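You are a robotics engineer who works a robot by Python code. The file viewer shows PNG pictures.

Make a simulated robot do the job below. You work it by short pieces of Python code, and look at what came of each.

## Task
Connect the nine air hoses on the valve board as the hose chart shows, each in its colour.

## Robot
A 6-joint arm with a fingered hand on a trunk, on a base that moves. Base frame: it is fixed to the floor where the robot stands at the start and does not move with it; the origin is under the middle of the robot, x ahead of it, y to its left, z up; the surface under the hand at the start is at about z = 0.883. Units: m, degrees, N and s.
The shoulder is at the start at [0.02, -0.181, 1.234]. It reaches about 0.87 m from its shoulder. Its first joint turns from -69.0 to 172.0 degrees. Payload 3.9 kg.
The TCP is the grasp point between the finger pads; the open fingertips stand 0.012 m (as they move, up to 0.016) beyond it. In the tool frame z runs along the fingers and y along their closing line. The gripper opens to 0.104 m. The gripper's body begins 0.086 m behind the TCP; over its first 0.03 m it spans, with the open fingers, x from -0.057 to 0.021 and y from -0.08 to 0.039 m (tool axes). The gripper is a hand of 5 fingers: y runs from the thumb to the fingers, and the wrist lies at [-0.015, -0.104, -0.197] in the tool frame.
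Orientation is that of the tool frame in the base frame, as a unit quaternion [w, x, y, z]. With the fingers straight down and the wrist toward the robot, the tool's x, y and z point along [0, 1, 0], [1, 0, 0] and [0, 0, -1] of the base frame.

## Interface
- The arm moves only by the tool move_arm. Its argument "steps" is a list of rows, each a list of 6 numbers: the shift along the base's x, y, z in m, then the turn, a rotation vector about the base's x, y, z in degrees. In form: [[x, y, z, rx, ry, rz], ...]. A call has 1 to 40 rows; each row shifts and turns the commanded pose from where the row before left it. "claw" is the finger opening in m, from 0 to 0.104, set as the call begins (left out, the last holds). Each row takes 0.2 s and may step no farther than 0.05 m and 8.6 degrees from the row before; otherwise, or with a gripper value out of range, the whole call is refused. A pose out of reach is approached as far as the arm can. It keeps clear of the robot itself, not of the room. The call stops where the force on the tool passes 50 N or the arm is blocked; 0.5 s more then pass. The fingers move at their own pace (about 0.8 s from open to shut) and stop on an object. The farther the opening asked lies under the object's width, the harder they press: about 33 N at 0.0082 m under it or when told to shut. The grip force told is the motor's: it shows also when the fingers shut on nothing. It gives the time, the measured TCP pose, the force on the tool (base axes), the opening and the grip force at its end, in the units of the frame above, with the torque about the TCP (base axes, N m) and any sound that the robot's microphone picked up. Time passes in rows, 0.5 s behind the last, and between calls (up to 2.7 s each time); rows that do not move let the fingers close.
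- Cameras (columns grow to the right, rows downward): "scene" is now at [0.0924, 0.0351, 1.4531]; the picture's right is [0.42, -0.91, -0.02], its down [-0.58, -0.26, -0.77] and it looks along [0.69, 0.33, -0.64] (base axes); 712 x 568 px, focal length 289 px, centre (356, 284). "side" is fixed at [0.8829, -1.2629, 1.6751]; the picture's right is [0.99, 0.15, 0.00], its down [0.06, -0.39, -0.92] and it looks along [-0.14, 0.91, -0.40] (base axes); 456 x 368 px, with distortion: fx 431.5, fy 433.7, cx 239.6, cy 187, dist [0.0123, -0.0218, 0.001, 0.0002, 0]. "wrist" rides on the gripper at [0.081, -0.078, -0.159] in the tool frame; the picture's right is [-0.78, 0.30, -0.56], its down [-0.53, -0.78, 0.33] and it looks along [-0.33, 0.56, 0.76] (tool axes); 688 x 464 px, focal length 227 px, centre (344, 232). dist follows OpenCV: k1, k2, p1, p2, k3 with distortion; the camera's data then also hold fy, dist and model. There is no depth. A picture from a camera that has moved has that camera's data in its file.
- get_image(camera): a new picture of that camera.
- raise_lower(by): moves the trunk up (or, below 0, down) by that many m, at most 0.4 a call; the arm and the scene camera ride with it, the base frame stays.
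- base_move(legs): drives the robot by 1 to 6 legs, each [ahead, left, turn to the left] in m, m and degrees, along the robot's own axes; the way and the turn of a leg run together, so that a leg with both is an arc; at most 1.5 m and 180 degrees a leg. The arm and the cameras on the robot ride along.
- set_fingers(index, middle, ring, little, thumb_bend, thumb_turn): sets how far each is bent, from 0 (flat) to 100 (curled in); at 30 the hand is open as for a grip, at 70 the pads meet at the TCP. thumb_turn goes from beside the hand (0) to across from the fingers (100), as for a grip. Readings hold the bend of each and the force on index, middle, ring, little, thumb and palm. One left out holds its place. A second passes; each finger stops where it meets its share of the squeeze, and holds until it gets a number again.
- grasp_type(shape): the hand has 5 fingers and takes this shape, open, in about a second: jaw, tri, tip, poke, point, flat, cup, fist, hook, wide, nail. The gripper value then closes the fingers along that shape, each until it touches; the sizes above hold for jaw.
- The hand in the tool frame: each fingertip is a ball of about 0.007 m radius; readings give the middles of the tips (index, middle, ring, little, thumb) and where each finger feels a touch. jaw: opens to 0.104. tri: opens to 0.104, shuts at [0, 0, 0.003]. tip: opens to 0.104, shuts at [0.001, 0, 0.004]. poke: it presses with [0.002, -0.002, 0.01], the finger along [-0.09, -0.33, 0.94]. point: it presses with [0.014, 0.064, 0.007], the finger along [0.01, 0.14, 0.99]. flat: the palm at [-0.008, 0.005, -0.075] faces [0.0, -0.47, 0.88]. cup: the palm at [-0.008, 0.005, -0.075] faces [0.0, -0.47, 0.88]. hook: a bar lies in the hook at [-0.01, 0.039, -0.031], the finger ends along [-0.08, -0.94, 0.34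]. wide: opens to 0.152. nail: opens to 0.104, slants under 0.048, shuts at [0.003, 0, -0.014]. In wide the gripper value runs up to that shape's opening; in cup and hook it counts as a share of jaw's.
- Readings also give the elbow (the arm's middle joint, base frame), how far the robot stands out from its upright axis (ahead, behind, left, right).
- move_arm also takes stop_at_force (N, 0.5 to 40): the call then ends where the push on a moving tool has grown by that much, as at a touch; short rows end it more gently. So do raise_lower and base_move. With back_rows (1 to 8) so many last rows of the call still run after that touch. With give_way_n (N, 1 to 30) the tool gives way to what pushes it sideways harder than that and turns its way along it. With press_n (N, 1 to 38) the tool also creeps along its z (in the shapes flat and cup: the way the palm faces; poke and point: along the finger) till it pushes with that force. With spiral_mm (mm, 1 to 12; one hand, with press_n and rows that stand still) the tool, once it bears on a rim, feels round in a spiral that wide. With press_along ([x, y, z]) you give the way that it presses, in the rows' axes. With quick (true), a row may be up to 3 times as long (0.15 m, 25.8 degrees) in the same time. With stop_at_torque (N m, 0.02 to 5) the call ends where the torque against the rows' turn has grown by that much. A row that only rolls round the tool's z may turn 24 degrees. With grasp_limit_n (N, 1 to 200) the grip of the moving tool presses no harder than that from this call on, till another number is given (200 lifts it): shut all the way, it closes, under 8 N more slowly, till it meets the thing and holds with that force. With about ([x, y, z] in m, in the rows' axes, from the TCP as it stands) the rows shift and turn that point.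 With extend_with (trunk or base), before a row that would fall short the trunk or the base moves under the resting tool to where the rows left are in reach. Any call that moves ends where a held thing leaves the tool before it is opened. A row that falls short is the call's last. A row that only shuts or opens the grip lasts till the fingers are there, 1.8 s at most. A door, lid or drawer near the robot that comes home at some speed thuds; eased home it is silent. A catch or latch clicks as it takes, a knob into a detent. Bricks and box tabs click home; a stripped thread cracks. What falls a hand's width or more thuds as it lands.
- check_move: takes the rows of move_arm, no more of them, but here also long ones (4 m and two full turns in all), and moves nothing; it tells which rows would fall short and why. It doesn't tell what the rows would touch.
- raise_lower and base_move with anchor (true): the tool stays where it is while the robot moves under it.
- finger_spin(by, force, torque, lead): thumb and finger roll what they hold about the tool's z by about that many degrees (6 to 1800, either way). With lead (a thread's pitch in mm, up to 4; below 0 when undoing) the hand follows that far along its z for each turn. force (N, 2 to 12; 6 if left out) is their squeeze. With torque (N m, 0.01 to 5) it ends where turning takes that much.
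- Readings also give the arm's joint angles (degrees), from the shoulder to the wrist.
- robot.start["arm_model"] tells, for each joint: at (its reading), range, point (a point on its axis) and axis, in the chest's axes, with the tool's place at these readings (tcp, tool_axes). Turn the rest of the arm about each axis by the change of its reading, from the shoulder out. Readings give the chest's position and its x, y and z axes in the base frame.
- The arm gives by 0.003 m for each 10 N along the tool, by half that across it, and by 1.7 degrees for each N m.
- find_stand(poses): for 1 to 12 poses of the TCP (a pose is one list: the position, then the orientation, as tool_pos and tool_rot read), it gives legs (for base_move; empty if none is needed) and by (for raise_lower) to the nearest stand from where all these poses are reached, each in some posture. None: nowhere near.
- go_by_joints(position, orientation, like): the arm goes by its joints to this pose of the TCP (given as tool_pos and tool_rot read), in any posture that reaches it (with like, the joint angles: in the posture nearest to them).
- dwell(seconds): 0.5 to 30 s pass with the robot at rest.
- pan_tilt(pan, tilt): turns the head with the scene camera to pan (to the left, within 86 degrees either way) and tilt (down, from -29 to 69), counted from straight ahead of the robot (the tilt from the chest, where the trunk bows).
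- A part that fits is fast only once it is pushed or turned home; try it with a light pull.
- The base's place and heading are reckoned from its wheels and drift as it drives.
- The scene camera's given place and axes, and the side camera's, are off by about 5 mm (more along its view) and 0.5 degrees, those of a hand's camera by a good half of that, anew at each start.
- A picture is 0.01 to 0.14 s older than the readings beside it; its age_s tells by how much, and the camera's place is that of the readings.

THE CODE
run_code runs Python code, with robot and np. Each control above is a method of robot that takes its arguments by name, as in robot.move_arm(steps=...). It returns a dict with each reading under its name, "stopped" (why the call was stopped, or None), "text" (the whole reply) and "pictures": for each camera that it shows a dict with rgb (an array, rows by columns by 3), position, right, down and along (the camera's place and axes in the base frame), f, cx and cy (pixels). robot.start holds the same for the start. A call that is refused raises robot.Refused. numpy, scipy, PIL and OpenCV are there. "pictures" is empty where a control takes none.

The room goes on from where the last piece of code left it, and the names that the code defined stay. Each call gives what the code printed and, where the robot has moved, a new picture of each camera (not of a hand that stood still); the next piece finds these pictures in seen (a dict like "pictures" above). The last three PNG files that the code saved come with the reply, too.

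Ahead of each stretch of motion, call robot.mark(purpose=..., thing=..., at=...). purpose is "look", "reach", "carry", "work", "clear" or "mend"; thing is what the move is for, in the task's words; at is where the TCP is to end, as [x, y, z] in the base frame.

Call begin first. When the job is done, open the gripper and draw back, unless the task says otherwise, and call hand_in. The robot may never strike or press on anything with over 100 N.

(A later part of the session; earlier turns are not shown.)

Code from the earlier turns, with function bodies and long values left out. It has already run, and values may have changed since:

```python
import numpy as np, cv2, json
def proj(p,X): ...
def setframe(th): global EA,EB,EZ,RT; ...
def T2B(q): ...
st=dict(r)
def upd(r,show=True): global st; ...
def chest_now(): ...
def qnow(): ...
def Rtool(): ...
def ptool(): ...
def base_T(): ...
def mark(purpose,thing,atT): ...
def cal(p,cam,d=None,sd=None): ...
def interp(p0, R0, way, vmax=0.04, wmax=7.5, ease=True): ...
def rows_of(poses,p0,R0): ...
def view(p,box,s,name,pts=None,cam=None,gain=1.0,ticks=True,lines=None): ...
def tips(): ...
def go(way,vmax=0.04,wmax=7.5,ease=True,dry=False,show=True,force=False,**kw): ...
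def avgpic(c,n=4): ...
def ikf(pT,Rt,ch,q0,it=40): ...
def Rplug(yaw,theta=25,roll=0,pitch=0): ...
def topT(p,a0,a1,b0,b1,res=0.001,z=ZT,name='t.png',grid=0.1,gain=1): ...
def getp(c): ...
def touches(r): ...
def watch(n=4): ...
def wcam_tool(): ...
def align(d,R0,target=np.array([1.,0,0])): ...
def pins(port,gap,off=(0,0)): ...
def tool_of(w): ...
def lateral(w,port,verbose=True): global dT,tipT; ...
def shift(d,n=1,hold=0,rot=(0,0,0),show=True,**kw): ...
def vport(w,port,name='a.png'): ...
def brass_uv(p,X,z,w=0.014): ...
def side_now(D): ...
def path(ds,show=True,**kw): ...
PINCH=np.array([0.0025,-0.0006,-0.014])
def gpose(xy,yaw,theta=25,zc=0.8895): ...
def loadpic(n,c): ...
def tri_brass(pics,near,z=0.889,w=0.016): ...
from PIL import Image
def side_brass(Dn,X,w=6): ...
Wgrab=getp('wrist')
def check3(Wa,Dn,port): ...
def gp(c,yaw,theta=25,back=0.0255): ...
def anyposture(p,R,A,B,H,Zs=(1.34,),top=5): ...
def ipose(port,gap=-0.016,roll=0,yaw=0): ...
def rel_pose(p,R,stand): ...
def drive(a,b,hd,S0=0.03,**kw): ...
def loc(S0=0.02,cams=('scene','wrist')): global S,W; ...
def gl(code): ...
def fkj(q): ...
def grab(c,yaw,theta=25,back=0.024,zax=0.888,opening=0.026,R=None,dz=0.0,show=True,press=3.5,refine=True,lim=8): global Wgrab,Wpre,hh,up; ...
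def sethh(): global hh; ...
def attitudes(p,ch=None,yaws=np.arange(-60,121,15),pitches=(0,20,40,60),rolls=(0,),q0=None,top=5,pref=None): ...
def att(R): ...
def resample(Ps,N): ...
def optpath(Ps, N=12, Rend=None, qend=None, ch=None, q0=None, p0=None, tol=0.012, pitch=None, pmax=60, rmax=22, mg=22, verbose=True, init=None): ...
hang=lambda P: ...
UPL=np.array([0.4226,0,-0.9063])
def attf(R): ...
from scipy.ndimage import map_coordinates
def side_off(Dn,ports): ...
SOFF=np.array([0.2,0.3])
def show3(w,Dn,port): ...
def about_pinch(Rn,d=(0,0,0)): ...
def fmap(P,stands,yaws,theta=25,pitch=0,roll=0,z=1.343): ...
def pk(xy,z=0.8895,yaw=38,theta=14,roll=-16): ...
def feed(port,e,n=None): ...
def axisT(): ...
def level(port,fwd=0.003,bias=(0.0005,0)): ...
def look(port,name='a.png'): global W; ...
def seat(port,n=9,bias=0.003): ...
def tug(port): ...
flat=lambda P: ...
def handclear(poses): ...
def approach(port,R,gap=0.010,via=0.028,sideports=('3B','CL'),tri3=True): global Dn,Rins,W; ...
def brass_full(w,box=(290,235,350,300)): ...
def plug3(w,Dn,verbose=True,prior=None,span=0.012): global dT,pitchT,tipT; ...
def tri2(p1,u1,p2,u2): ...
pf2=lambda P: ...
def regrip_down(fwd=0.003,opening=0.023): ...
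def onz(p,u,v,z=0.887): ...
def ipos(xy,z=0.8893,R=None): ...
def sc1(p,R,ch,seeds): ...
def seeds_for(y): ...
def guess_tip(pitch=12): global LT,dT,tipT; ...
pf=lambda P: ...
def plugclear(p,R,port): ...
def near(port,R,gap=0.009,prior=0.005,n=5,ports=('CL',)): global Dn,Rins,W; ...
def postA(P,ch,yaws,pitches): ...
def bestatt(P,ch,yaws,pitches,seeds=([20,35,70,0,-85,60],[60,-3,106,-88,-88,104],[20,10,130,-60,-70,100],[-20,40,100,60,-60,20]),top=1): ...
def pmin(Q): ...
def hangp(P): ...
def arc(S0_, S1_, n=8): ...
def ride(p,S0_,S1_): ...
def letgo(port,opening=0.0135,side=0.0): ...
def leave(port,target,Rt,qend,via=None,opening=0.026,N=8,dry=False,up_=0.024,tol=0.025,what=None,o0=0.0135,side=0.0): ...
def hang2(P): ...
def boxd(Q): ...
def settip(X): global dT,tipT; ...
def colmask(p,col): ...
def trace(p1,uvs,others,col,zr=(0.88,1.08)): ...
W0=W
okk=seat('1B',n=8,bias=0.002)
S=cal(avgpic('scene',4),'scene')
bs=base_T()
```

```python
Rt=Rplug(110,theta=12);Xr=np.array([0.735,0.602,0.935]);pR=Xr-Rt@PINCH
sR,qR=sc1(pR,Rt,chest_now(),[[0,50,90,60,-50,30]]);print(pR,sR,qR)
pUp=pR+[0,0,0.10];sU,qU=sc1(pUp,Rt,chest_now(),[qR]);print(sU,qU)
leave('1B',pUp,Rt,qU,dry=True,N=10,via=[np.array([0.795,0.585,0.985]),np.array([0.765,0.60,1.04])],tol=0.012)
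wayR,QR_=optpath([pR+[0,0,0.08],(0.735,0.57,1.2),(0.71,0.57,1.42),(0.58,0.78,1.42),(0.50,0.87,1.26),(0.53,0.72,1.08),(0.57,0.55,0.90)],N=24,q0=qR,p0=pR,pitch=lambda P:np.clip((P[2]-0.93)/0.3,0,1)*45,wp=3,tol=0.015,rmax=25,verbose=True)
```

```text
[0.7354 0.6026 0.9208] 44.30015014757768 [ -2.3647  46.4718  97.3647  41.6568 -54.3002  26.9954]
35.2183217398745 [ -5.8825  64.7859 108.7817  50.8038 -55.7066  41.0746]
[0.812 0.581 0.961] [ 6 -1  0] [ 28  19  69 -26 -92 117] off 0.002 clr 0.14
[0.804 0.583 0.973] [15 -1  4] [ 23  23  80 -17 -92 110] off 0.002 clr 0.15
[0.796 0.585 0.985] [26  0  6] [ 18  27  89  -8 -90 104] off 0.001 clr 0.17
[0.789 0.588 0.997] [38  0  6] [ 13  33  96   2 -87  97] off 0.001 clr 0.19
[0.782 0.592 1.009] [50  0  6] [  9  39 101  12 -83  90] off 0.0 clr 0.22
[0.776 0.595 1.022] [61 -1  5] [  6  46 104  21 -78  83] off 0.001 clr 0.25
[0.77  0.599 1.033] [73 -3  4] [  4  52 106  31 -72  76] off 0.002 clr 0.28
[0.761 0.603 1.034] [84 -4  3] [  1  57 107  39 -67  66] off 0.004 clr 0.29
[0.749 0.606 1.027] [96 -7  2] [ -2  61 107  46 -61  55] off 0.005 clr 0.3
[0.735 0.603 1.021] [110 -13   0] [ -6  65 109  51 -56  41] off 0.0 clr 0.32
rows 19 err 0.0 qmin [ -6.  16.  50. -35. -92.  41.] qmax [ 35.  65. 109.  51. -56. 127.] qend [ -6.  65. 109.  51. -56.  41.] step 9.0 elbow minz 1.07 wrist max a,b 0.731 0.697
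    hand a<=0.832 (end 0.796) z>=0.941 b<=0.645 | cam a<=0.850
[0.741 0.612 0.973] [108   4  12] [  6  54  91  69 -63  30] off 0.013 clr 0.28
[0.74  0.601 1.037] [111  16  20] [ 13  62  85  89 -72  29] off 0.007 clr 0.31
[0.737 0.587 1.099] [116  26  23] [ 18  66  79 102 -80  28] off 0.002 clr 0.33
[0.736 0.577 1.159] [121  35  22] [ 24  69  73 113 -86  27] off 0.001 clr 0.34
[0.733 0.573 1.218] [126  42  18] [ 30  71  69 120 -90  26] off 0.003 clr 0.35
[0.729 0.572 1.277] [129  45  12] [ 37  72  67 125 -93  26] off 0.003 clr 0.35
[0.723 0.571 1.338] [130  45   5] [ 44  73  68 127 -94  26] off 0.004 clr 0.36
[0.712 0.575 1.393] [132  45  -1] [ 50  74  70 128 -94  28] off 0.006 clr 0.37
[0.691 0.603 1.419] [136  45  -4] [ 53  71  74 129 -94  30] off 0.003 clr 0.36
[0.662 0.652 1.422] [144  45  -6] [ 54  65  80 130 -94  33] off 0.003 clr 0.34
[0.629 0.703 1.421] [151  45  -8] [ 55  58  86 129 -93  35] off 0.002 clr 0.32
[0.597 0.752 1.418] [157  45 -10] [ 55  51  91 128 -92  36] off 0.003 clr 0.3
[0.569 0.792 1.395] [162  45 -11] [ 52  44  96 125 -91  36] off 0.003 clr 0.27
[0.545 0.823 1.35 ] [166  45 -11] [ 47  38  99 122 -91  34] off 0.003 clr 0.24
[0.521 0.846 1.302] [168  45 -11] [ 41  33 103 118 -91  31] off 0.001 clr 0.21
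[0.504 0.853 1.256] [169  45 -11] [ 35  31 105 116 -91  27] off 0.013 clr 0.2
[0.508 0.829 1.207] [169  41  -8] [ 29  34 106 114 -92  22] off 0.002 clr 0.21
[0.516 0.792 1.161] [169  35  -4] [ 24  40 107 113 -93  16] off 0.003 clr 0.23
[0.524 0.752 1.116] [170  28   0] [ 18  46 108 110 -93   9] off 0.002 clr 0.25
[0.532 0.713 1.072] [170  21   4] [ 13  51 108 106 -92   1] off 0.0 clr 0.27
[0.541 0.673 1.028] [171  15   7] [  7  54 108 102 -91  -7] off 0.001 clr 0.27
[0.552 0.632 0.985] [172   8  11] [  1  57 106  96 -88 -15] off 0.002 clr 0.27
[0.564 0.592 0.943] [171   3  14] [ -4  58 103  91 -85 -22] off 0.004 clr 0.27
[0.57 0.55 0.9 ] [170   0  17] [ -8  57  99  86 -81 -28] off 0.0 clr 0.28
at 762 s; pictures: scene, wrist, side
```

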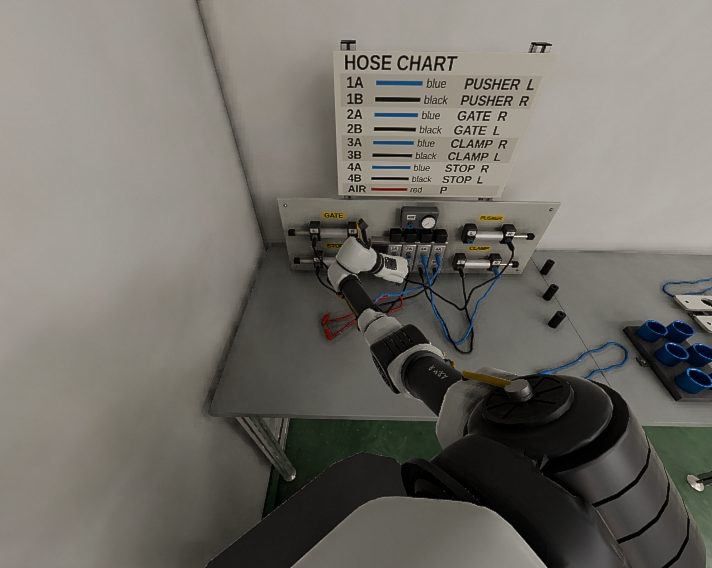

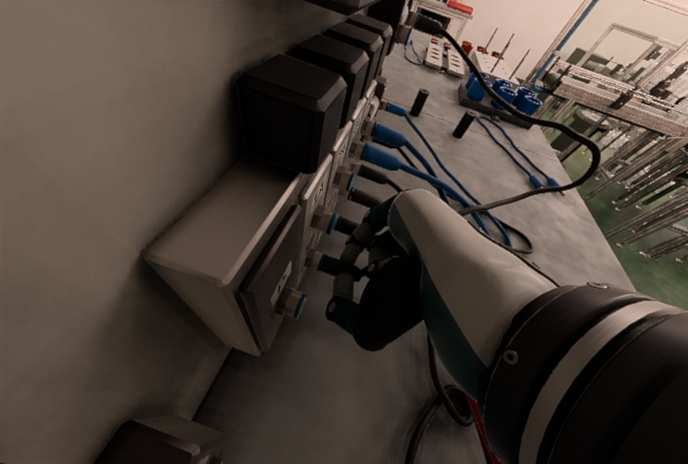

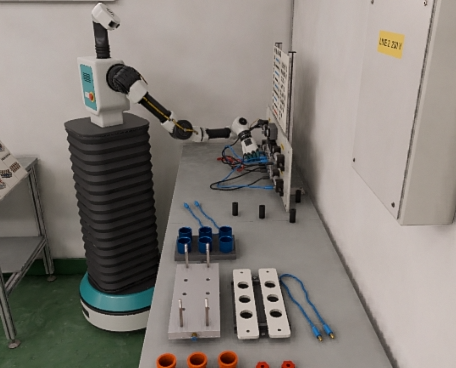

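```python
pA=ptool();RA=Rtool();p2=pA+[-0.010,-0.001,0]+RA@UPL*0.024;q2_,e_,_=ikf(p2,RA,chest_now(),qnow())
way,Qp=optpath([np.array([0.79,0.588,0.995]),np.array([0.76,0.60,1.045]),pUp+[0,0,0.01]],N=10,q0=q2_,Rend=Rt,qend=qU,pitch=lambda P:0,tol=0.01,rmax=25,verbose=False)
way=[(p2,RA,0.02)]+way
if go(way,dry=True):
    letgo('1B',0.0145,-0.001);mark('reach','red hose, its bend',pR)
    poses=interp(ptool(),Rtool(),way,vmax=0.04,wmax=8);rows=rows_of(poses,ptool(),Rtool());print(len(rows))
    upd(robot.move_arm(steps=rows[:3]),False);k=len(rows)-7
    r=upd(robot.move_arm(steps=rows[3:k],claw=0.024,grasp_limit_n=8));Wa=getp('wrist')
    r=upd(robot.move_arm(steps=rows[k:]));Wb=getp('wrist');S=cal(avgpic('scene',2),'scene')
    view(Wa,(150,130,500,430),3,'a.png',gain=1.8,pts=[Xr]);view(Wb,(150,130,500,430),3,'b.png',gain=1.8,pts=[Xr]);view(S,(320,250,460,360),7,'c.png',gain=1.5,pts=[Xr])
```

```text
rows 19 err 0.0 qmin [ -7.  16.  50. -35. -92.  43.] qmax [ 35.  67. 110.  52. -55. 127.] qend [ -7.  67. 110.  52. -55.  43.] step 9.0 elbow minz 1.07 wrist max a,b 0.731 0.697
    hand a<=0.832 (end 0.796) z>=0.941 b<=0.644 | cam a<=0.850
open 0.0155 [0.1, 0.1, 0.1, 0.0, 0.1, 0.1] [ 0.2  1.3 -1.1]
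18
t 768.5 stop None T [0.7733 0.5976 1.0246] F [-0.631  -0.0424 -0.2   ] M [-0.0172 -0.0265  0.01  ] gap 0.0239 gf 0.0 ff [0.0, 0.1, 0.0, 0.0, 0.0, 0.0] q [6.2, 47.2, 0.0, 105.2, 24.5, -77.6, 80.9]
{"joints allow a turn about the tool's z of": [50.0, -50.0]}
t 770.3 stop None T [0.7361 0.6042 1.0308] F [ 0.2943  0.3367 -0.1   ] M [-0.0408  0.0416  0.    ] gap 0.0239 gf 0.1 ff [0.0, 0.1, 0.0, 0.0, 0.0, 0.0] q [-4.3, 65.3, 0.0, 109.6, 51.5, -57.5, 41.6]
{"joints allow a turn about the tool's z of": [70.0, -100.0]}
at 770 s; pictures: scene, wrist, side, a.png, b.png, c.png
```

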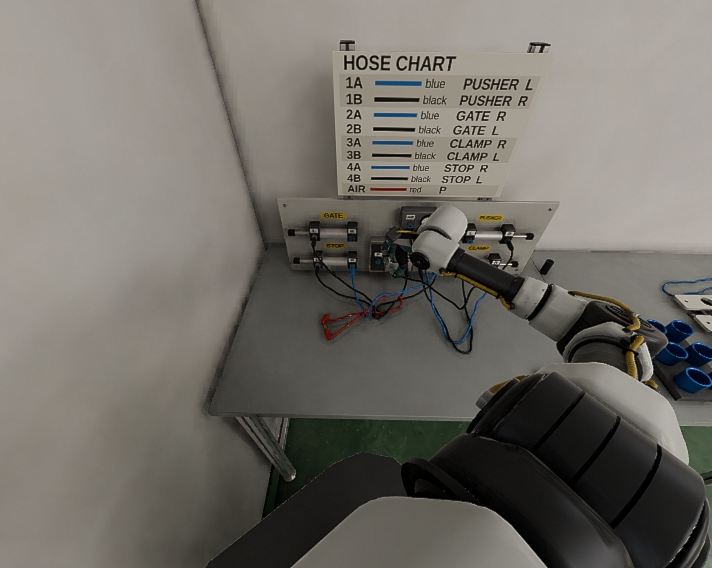

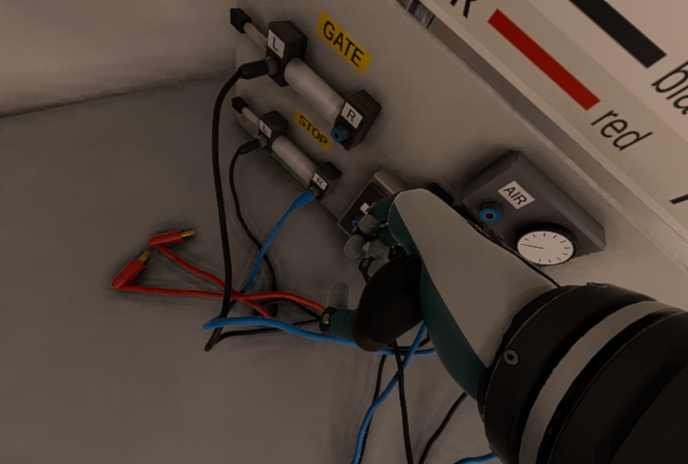

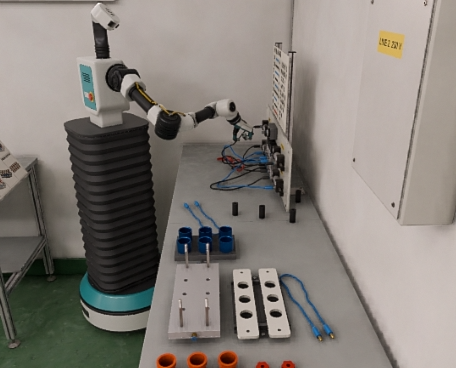

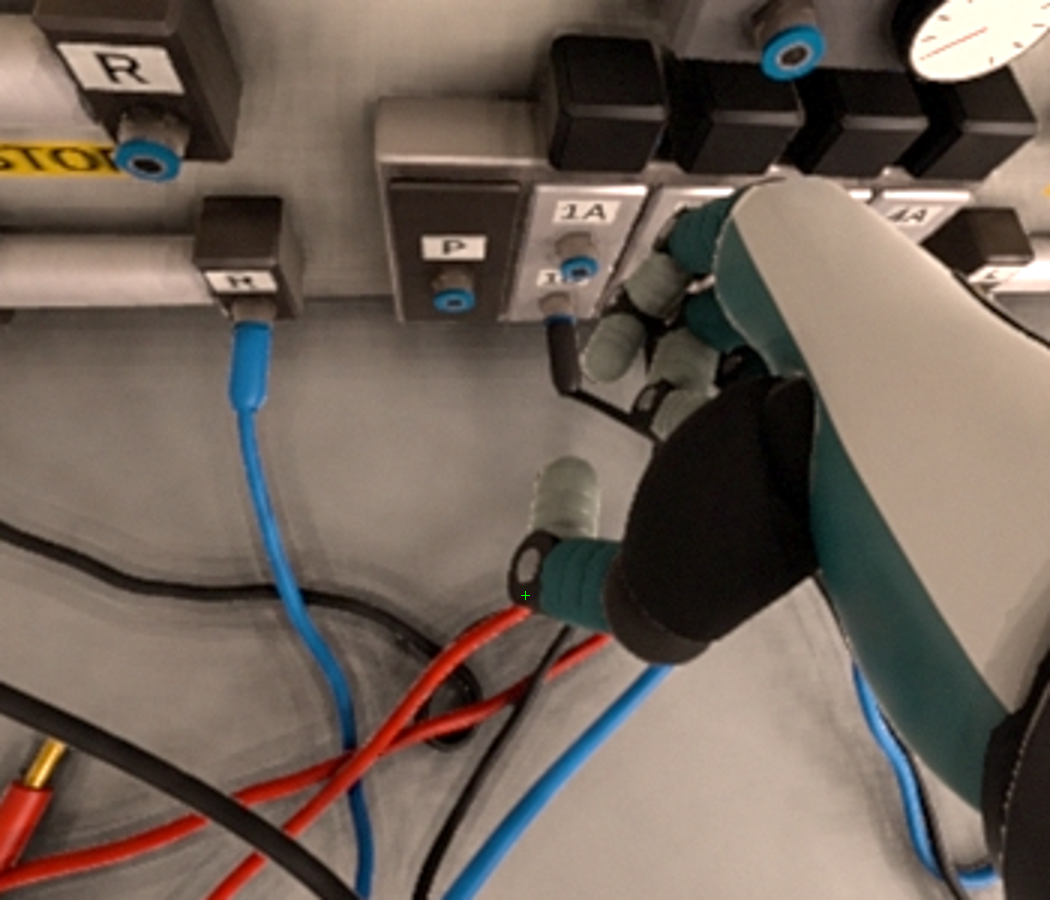

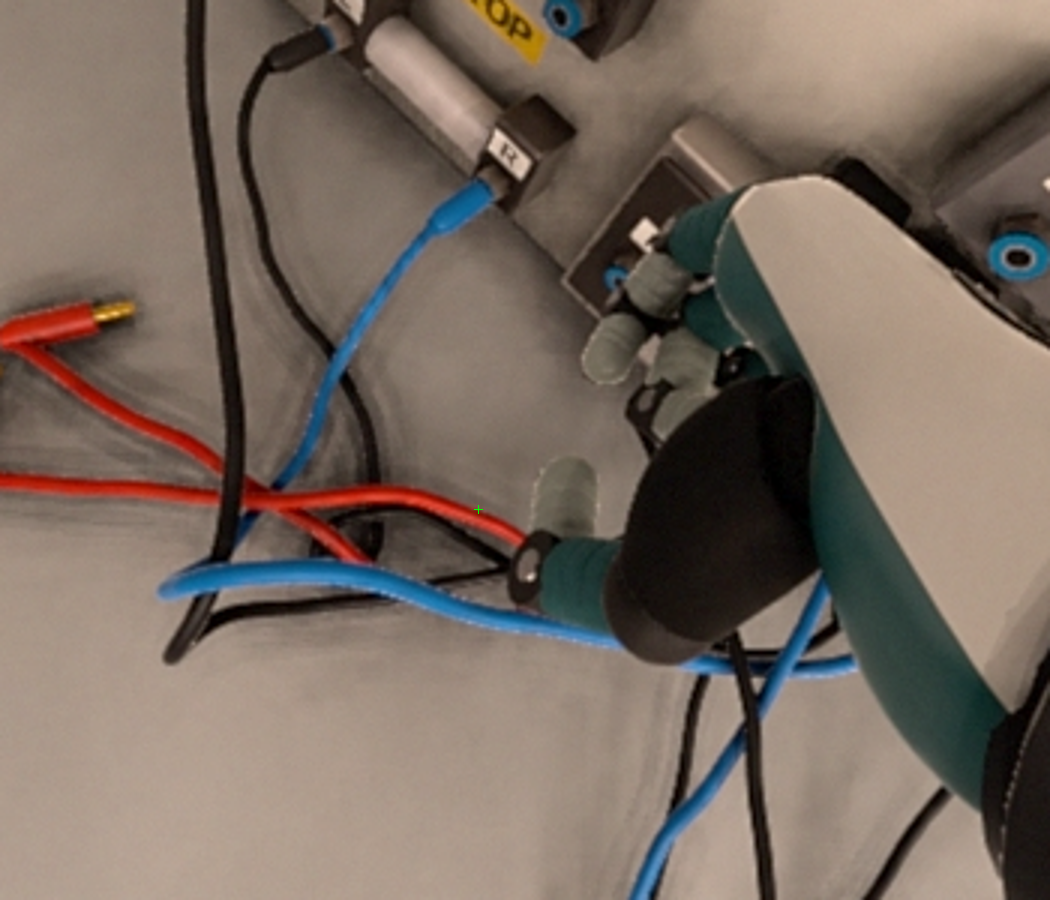

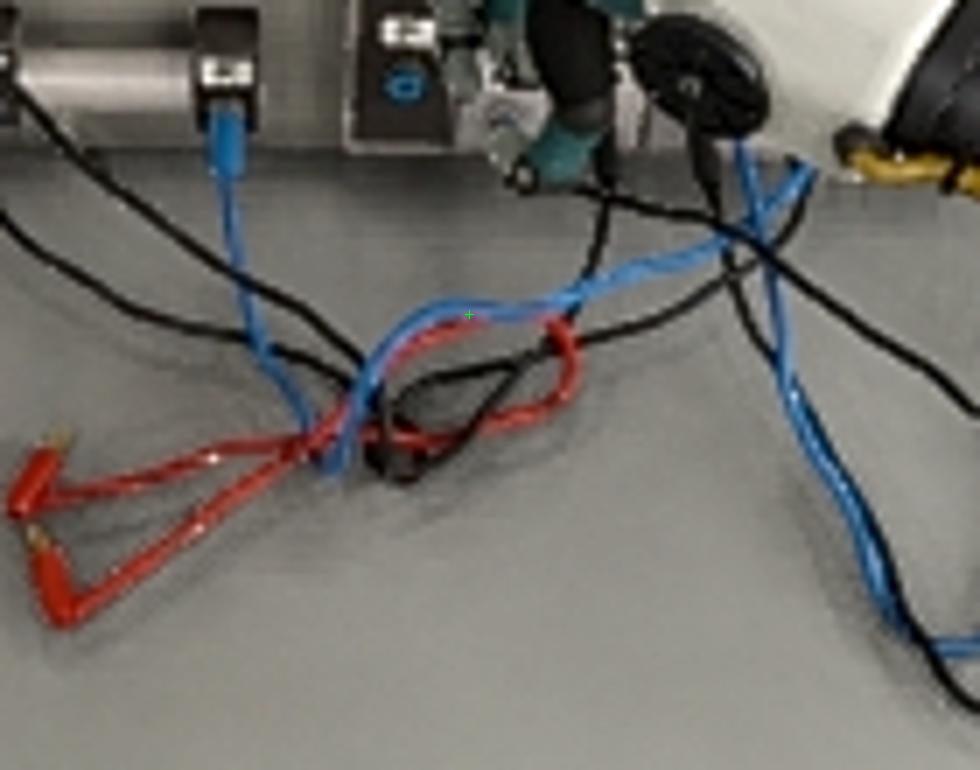

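```python
def ridge(p,col,u,v0,h=6):
    M=colmask(p,col);vs=np.arange(v0-h,v0+h,0.25);m=map_coordinates(M,[vs-0.5,np.full_like(vs,u-0.5)],order=1);m=np.clip(m-0.5*(m.max()+m.min()),0,None);return (u,(m*vs).sum()/m.sum())
pts=[ridge(Wb,'red',u,v) for u,v in [(275,295),(285,295),(295,298),(305,303),(315,307),(321,311)]]
print('with Wa');A_=trace(Wb,pts,[Wa],'red',zr=(0.915,0.96))
print('with Wgrab');B_=trace(Wb,pts,[Wgrab],'red',zr=(0.915,0.96))
pb=[ridge(Wb,'blue',u,v) for u,v in [(240,320),(270,322),(290,329),(310,336),(340,340)]]
C_=trace(Wb,pb,[S,Wa],'blue',zr=(0.95,1.04))
```

```text
with Wa
(275, np.float64(294.7805120857464)) [0.714 0.636 0.926] 1.3
(285, np.float64(295.5732901570557)) [0.721 0.627 0.928] 1.29
(295, np.float64(297.6577229685537)) [0.726 0.616 0.933] 1.23
(305, np.float64(300.5802782127469)) [0.73  0.606 0.937] 1.05
(315, np.float64(304.4264683604399)) [0.728 0.596 0.959] 0.0
(321, np.float64(307.77273187679447)) [0.73  0.589 0.959] 0.0
with Wgrab
(275, np.float64(294.7805120857464)) [0.711 0.635 0.939] 1.38
(285, np.float64(295.5732901570557)) [0.717 0.626 0.941] 1.38
(295, np.float64(297.6577229685537)) [0.724 0.616 0.94 ] 1.37
(305, np.float64(300.5802782127469)) [0.729 0.606 0.939] 1.32
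(315, np.float64(304.4264683604399)) [0.736 0.593 0.934] 1.29
(321, np.float64(307.77273187679447)) [0.739 0.585 0.932] 1.27
(240, np.float64(320.55701438170837)) [0.664 0.636 1.007] 1.0
(270, np.float64(322.4274324179896)) [0.678 0.618 1.002] 1.14
(290, np.float64(327.96876146468037)) [0.688 0.602 0.992] 0.78
(310, np.float64(334.5587981001929)) [0.698 0.583 0.981] 0.66
(340, np.float64(340.2977692352629)) [0.696 0.574 1.04 ] 0.0
at 770 s; pictures: none, as the robot has not moved
```

```python
Xr=np.array([0.7305,0.6045,0.937]);Rt=Rplug(114,theta=12);pR=Xr-[0,0,0.002]-Rt@PINCH
r=go([(pR+[0.006,0,0.055],Rt),(pR+[0,0,0.020],Rt)],vmax=0.02,show=False)
Wc=getp('wrist');print(st['finger forces'],(np.array(st['wrist_force'])@RT).round(1),tips()[[0,4]])
view(Wc,(240,210,420,350),6,'a.png',gain=1.8,pts=[Xr,ptool()+Rtool()@PINCH])
```

```text
[0.0, 0.0, 0.1, 0.1, 0.1, 0.0] [-0.9  1.4  0. ] [[0.7478 0.6148 0.9547]
 [0.7123 0.5977 0.9555]]
at 772 s; pictures: scene, wrist, side, a.png
```

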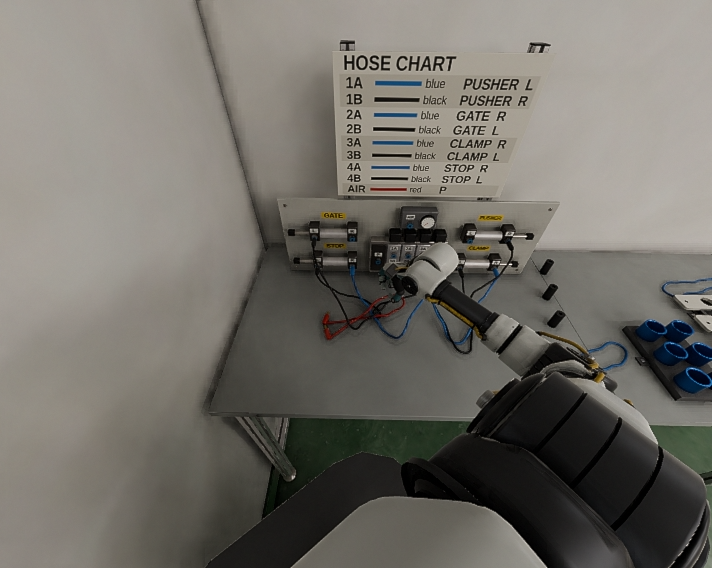

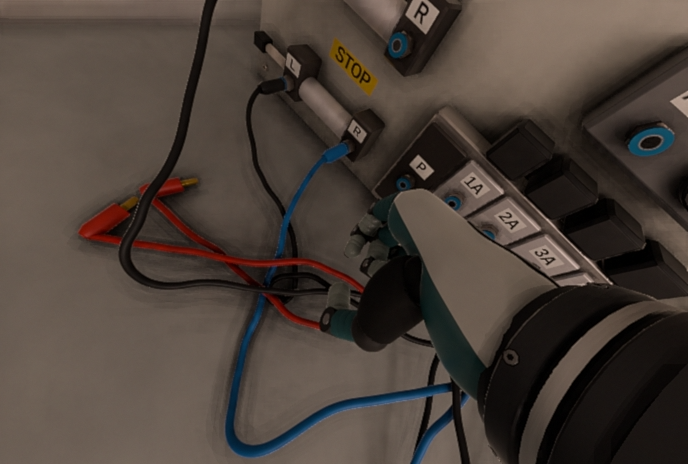

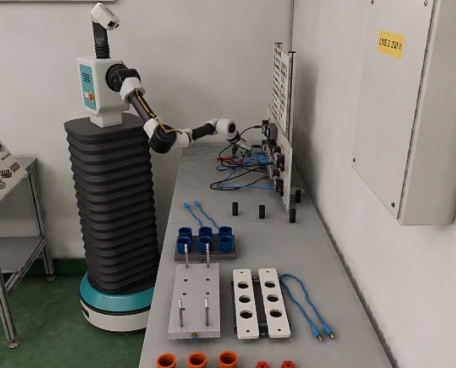

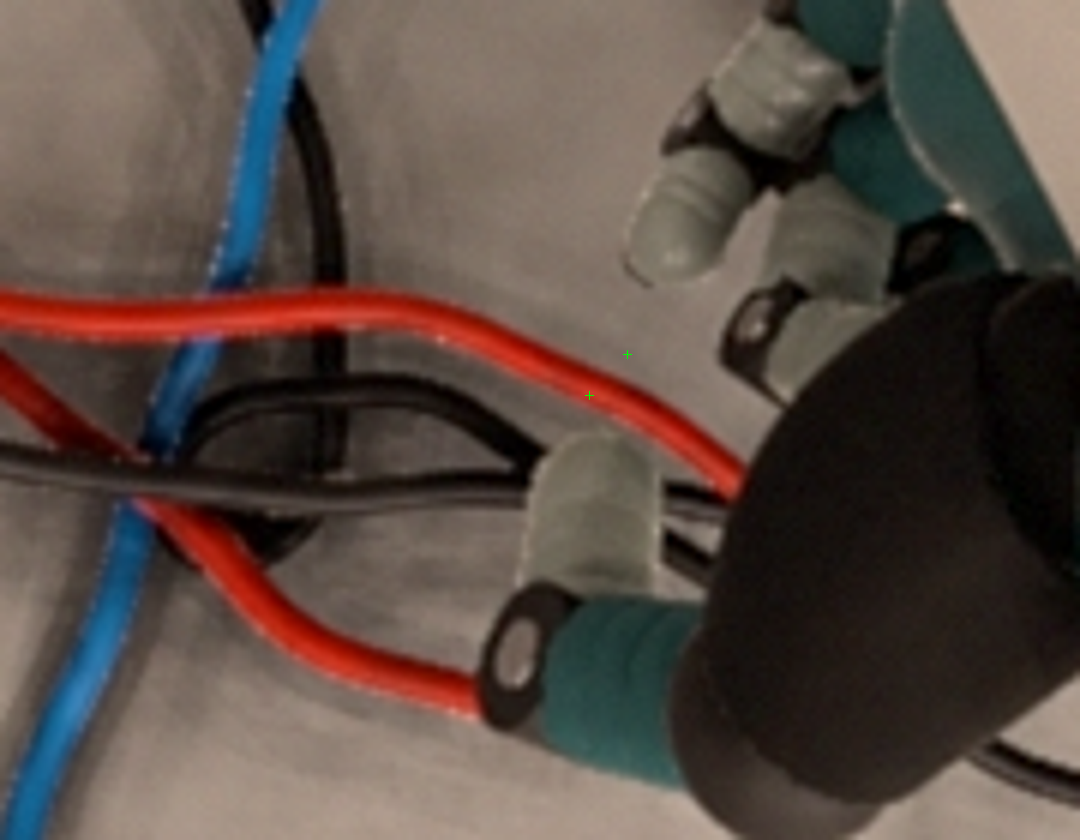

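```python
S=cal(avgpic('scene',4),'scene');Dn=side_now(avgpic('side',6))
pk_=[ridge(Wc,'black',u,v,4) for u,v in [(250,288),(280,293),(300,293),(320,292)]]
K_=trace(Wc,pk_,[S],'black',zr=(0.9,0.99))
pr=[ridge(Wc,'red',u,v,5) for u,v in [(290,262),(310,264),(325,270),(340,276)]]
R_=trace(Wc,pr,[Wgrab],'red',zr=(0.915,0.96))
view(S,(310,250,450,360),7,'a.png',gain=1.5,pts=list(K_)+list(R_));view(Dn,(205,135,265,180),18,'b.png',gain=1.3,pts=list(K_)+list(R_))
```

```text
(250, np.float64(286.1767929634641)) [0.669 0.641 0.956] 0.93
(280, np.float64(293.44910657306957)) [0.69  0.627 0.918] 0.91
(300, np.float64(291.3884642112578)) [0.695 0.617 0.943] 0.91
(320, np.float64(290.25373027259684)) [0.715 0.606 0.924] 0.93
(290, np.float64(261.5289144206593)) [0.708 0.64  0.934] 1.35
(310, np.float64(262.0260376097228)) [0.72  0.629 0.937] 1.42
(325, np.float64(267.8863183105137)) [0.726 0.617 0.938] 1.38
(340, np.float64(274.6064284076498)) [0.735 0.604 0.932] 1.33
at 772 s; pictures: a.png, b.png
```

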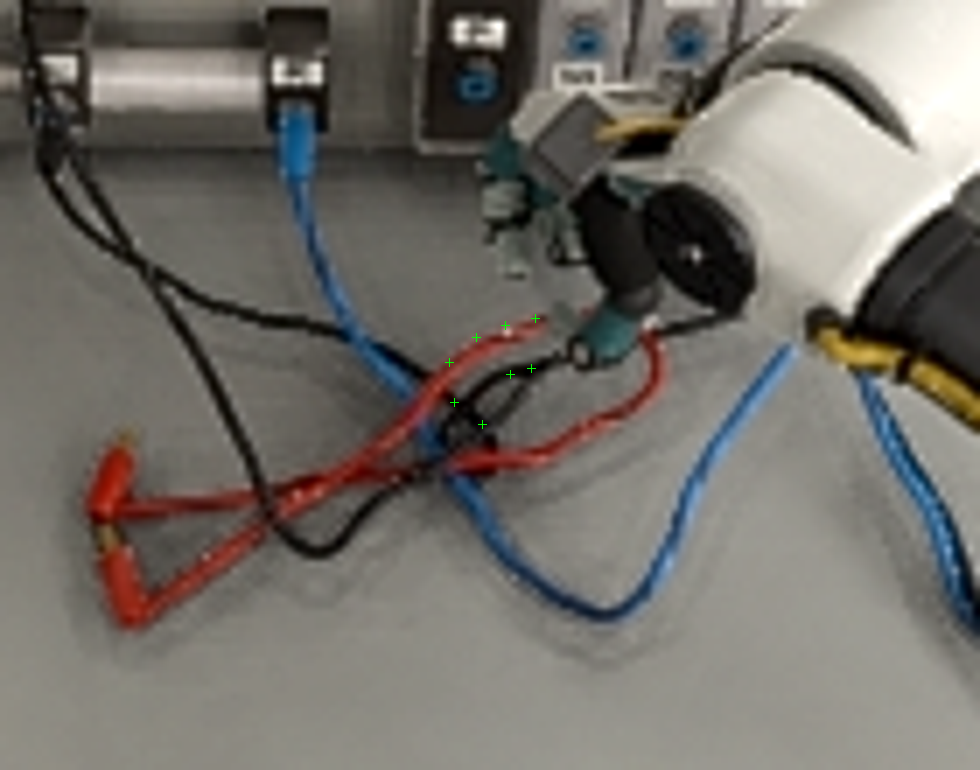

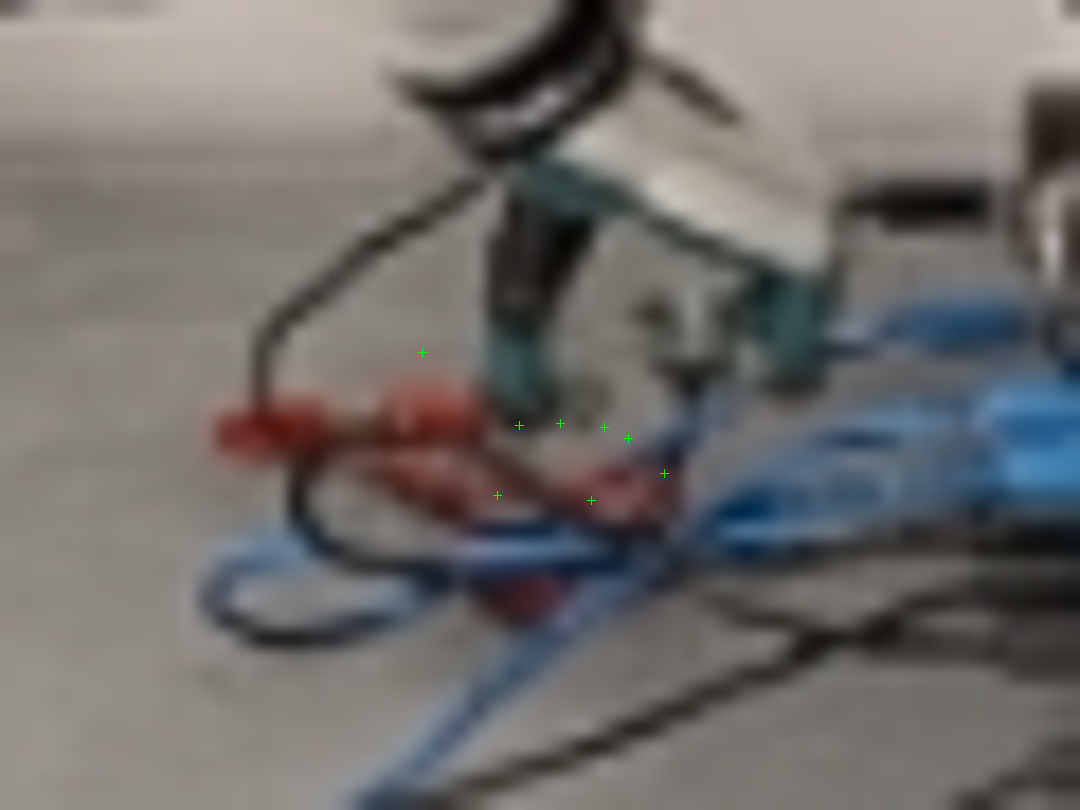

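```python
S=cal(avgpic('scene',8),'scene');Dn=side_now(avgpic('side',10))
pr=[ridge(Wc,'red',u,v,5) for u,v in [(280,263),(290,262),(300,261),(310,263),(320,267),(330,272),(340,276)]]
print('scene');R_=trace(Wc,pr,[S],'red',zr=(0.905,0.96))
Ds=dict(Dn);Ds['cx']=Dn['cx']+SOFF[0];Ds['cy']=Dn['cy']+SOFF[1]
print('side');R2=trace(Wc,pr,[Ds],'red',zr=(0.905,0.96))
print(proj(Dn,T2B(tips()[4])),proj(Dn,T2B(tips()[0])))
view(Dn,(225,148,255,172),36,'b.png',gain=1.3,pts=list(tips()[[0,4]])+list(R_))
```

```text
scene
(280, np.float64(262.0660832399595)) [0.706 0.647 0.92 ] 0.76
(290, np.float64(261.5289144206593)) [0.716 0.643 0.913] 0.71
(300, np.float64(260.5579329242975)) [0.724 0.638 0.913] 0.66
(310, np.float64(261.99182401679826)) [0.729 0.631 0.917] 0.63
(320, np.float64(265.4607366632613)) [0.731 0.622 0.923] 0.68
(330, np.float64(269.88714637702054)) [0.741 0.613 0.912] 0.56
(340, np.float64(274.6064284076498)) [0.74  0.603 0.922] 0.51
side
(280, np.float64(262.0660832399595)) [0.709 0.649 0.911] 0.32
(290, np.float64(261.5289144206593)) [0.716 0.643 0.914] 0.37
(300, np.float64(260.5579329242975)) [0.721 0.637 0.92 ] 0.35
(310, np.float64(261.99182401679826)) [0.726 0.63  0.924] 0.32
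(320, np.float64(265.4607366632613)) [0.732 0.622 0.921] 0.32
(330, np.float64(269.88714637702054)) [0.734 0.613 0.925] 0.27
(340, np.float64(274.6064284076498)) [0.736 0.604 0.931] 0.19
[237.4581 157.4229] [244.3437 156.2911]
at 772 s; pictures: b.png
```

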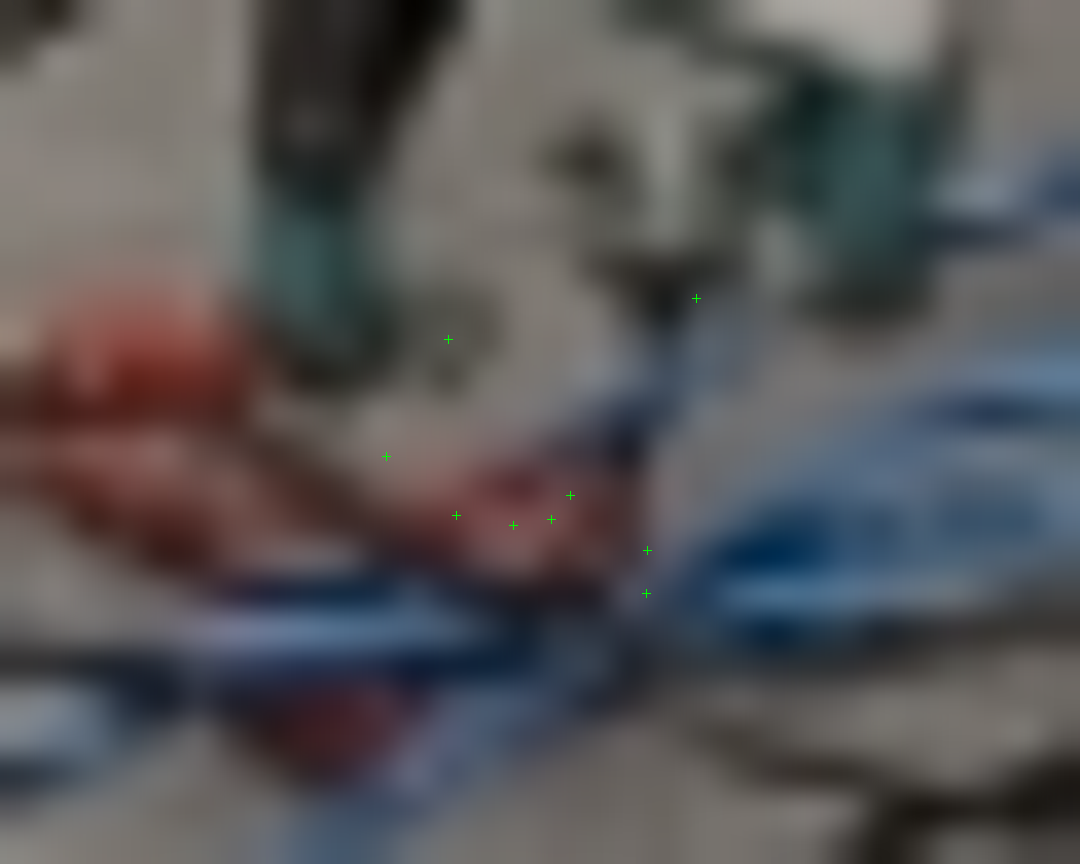

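```python
Xr=np.array([0.7315,0.622,0.9225]);pR=Xr-[0,0,0.002]-Rt@PINCH
r=go([(pR+[0,0,0.016],Rt),(pR,Rt)],vmax=0.014,show=False,claw=0.019)
Wd=getp('wrist');print(st['finger forces'],tips()[[0,4]])
r=path([[0,0,0]]*4,claw=0,grasp_limit_n=8);We=getp('wrist');print(touches(r))
Image.fromarray(np.hstack([view(w,(260,220,400,340),6,None,gain=1.8,pts=[Xr]) for w in (Wd,We)])).save('a.png')
```

```text
[0.0, 0.0, 0.1, 0.0, 0.1, 0.0] [[0.7483 0.6279 0.9215]
 [0.7168 0.6129 0.9226]]
t 776.0 stop None T [0.7321 0.6208 0.9073] F [ 0.6482 -0.6854 -0.1   ] M [-0.0046  0.0219 -0.01  ] gap 0.0 gf 8.0 ff [0.0, 0.0, 0.0, 0.1, 0.1, 0.1] q [0.6, 42.0, 0.0, 95.7, 41.4, -56.0, 20.2]
{'mean force': [0.0, 0.03, -0.01], "joints allow a turn about the tool's z of": [150.0, -90.0]}
[]
at 776 s; pictures: scene, wrist, side, a.png
```

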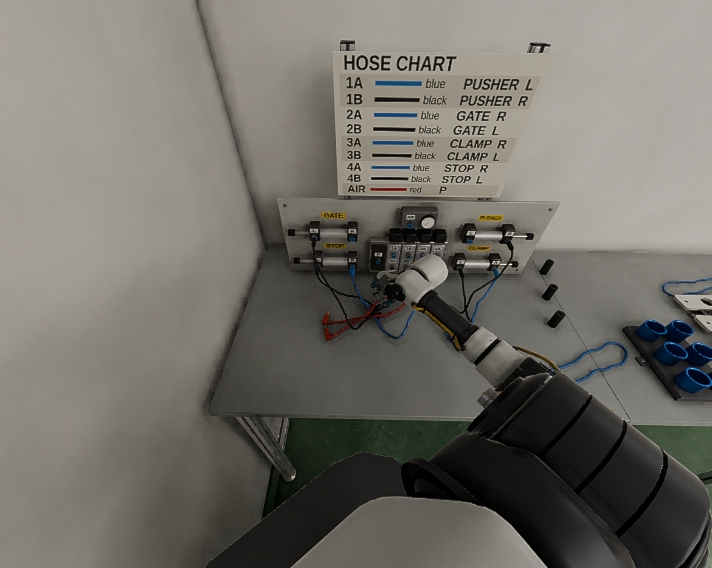

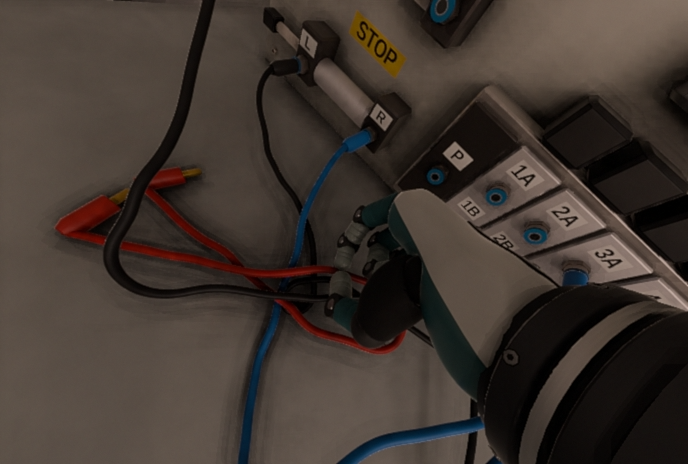

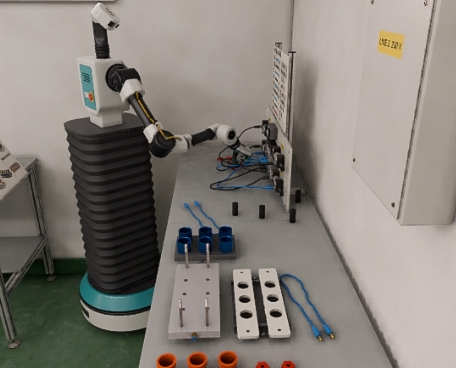

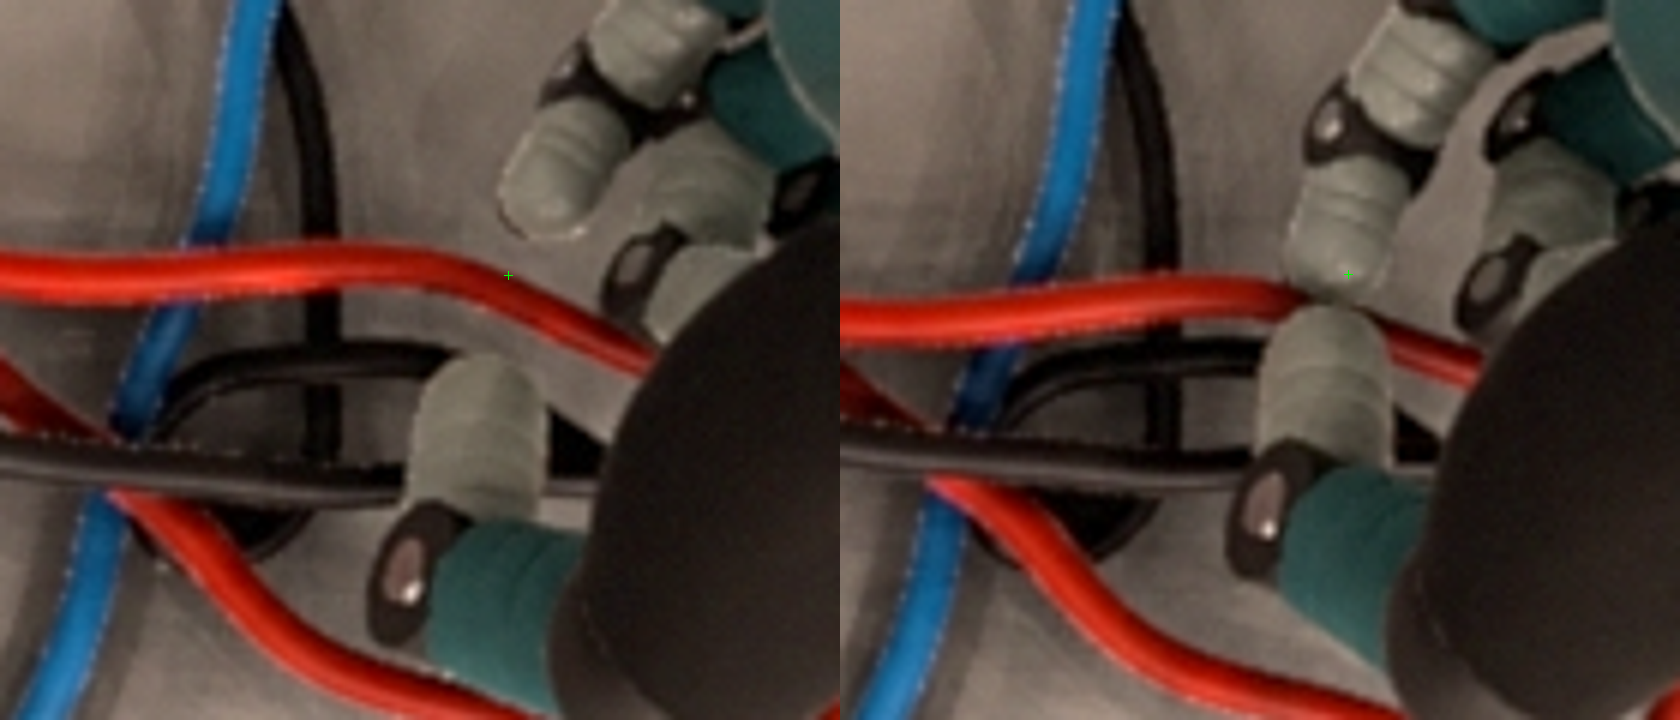

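```python
mark('mend','red hose, its bend',ptool()+[0,0,-0.014])
Rt=Rplug(114,theta=12,roll=-10);Xr=np.array([0.7295,0.621,0.9065]);pR=Xr-Rt@PINCH
r=path([[0,0,0]]*2,claw=0.020,show=False)
r=go([(pR,Rt)],vmax=0.007,wmax=5,show=False)
Wd=getp('wrist');print(st['finger forces'],tips()[[0,4]],(np.array(st['wrist_force'])@RT).round(1));Dn=side_now(avgpic('side',10));S=cal(avgpic('scene',6),'scene')
pr=[ridge(Wd,'red',u,v,9) for u,v in [(300,268),(315,268),(325,270),(335,272),(345,275)]]
R_=trace(Wd,pr,[S],'red',zr=(0.89,0.94))
a=view(Wd,(260,220,400,340),7,None,gain=1.8,pts=[Xr]);b=view(Dn,(225,151,255,175),35,None,gain=1.3,pts=list(tips()[[0,4]])+list(R_))
Image.fromarray(np.hstack([a,b])).save('a.png')
```

```text
[0.0, 0.1, 0.1, 0.0, 0.1, 0.0] [[0.7471 0.6275 0.911 ]
 [0.7172 0.612  0.9068]] [ 2.2 -1.6  2.1]
(300, np.float64(262.22593588347246)) [0.699 0.646 0.918] 0.79
(315, np.float64(261.99388991660436)) [0.727 0.643 0.891] 0.78
(325, np.float64(262.7345303045437)) [0.732 0.637 0.893] 0.77
(335, np.float64(264.42995223884213)) [0.74  0.63  0.891] 0.67
(345, np.float64(267.79110120941414)) [0.746 0.622 0.89 ] 0.66
at 779 s; pictures: scene, wrist, side
```

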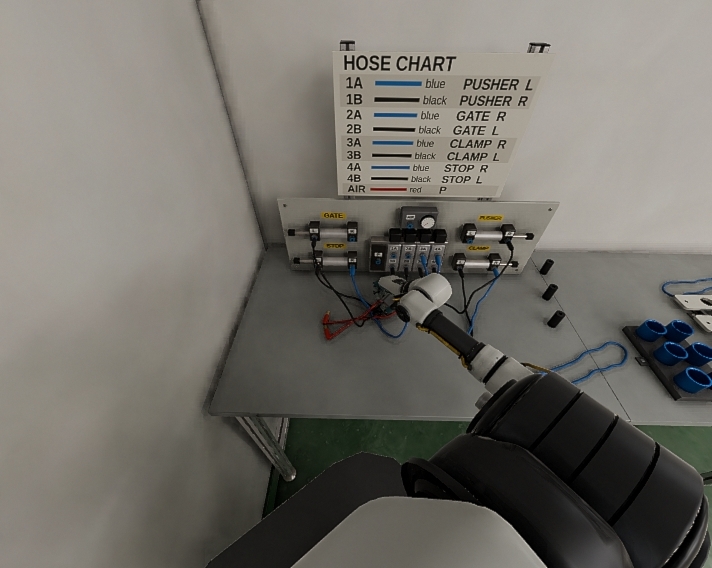

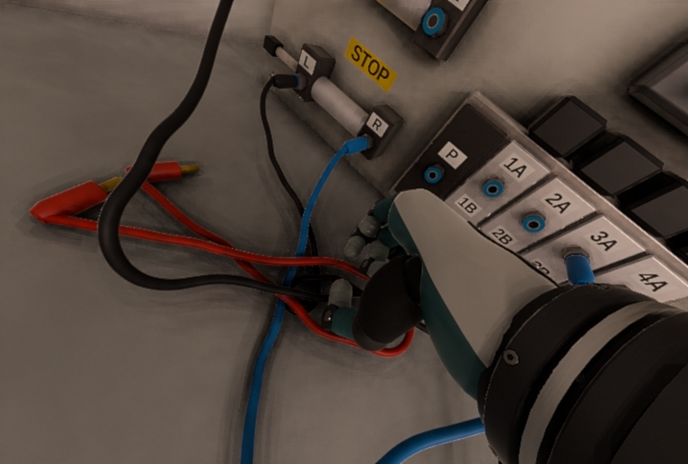

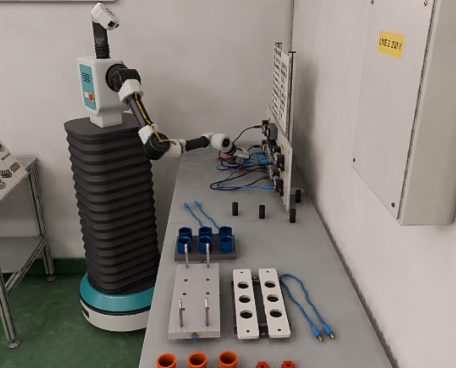

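```python
Wd=cal(avgpic('wrist',2),'wrist')
view(Wd,(260,220,420,370),7,'b.png',gain=2.0,pts=[Xr]);view(Dn,(222,148,258,178),30,'c.png',gain=1.4,pts=list(tips()[[0,4]]));view(S,(335,270,425,345),12,'d.png',gain=1.6,pts=list(tips()[[0,4]]))
```

```text
at 779 s; pictures: b.png, c.png, d.png
```

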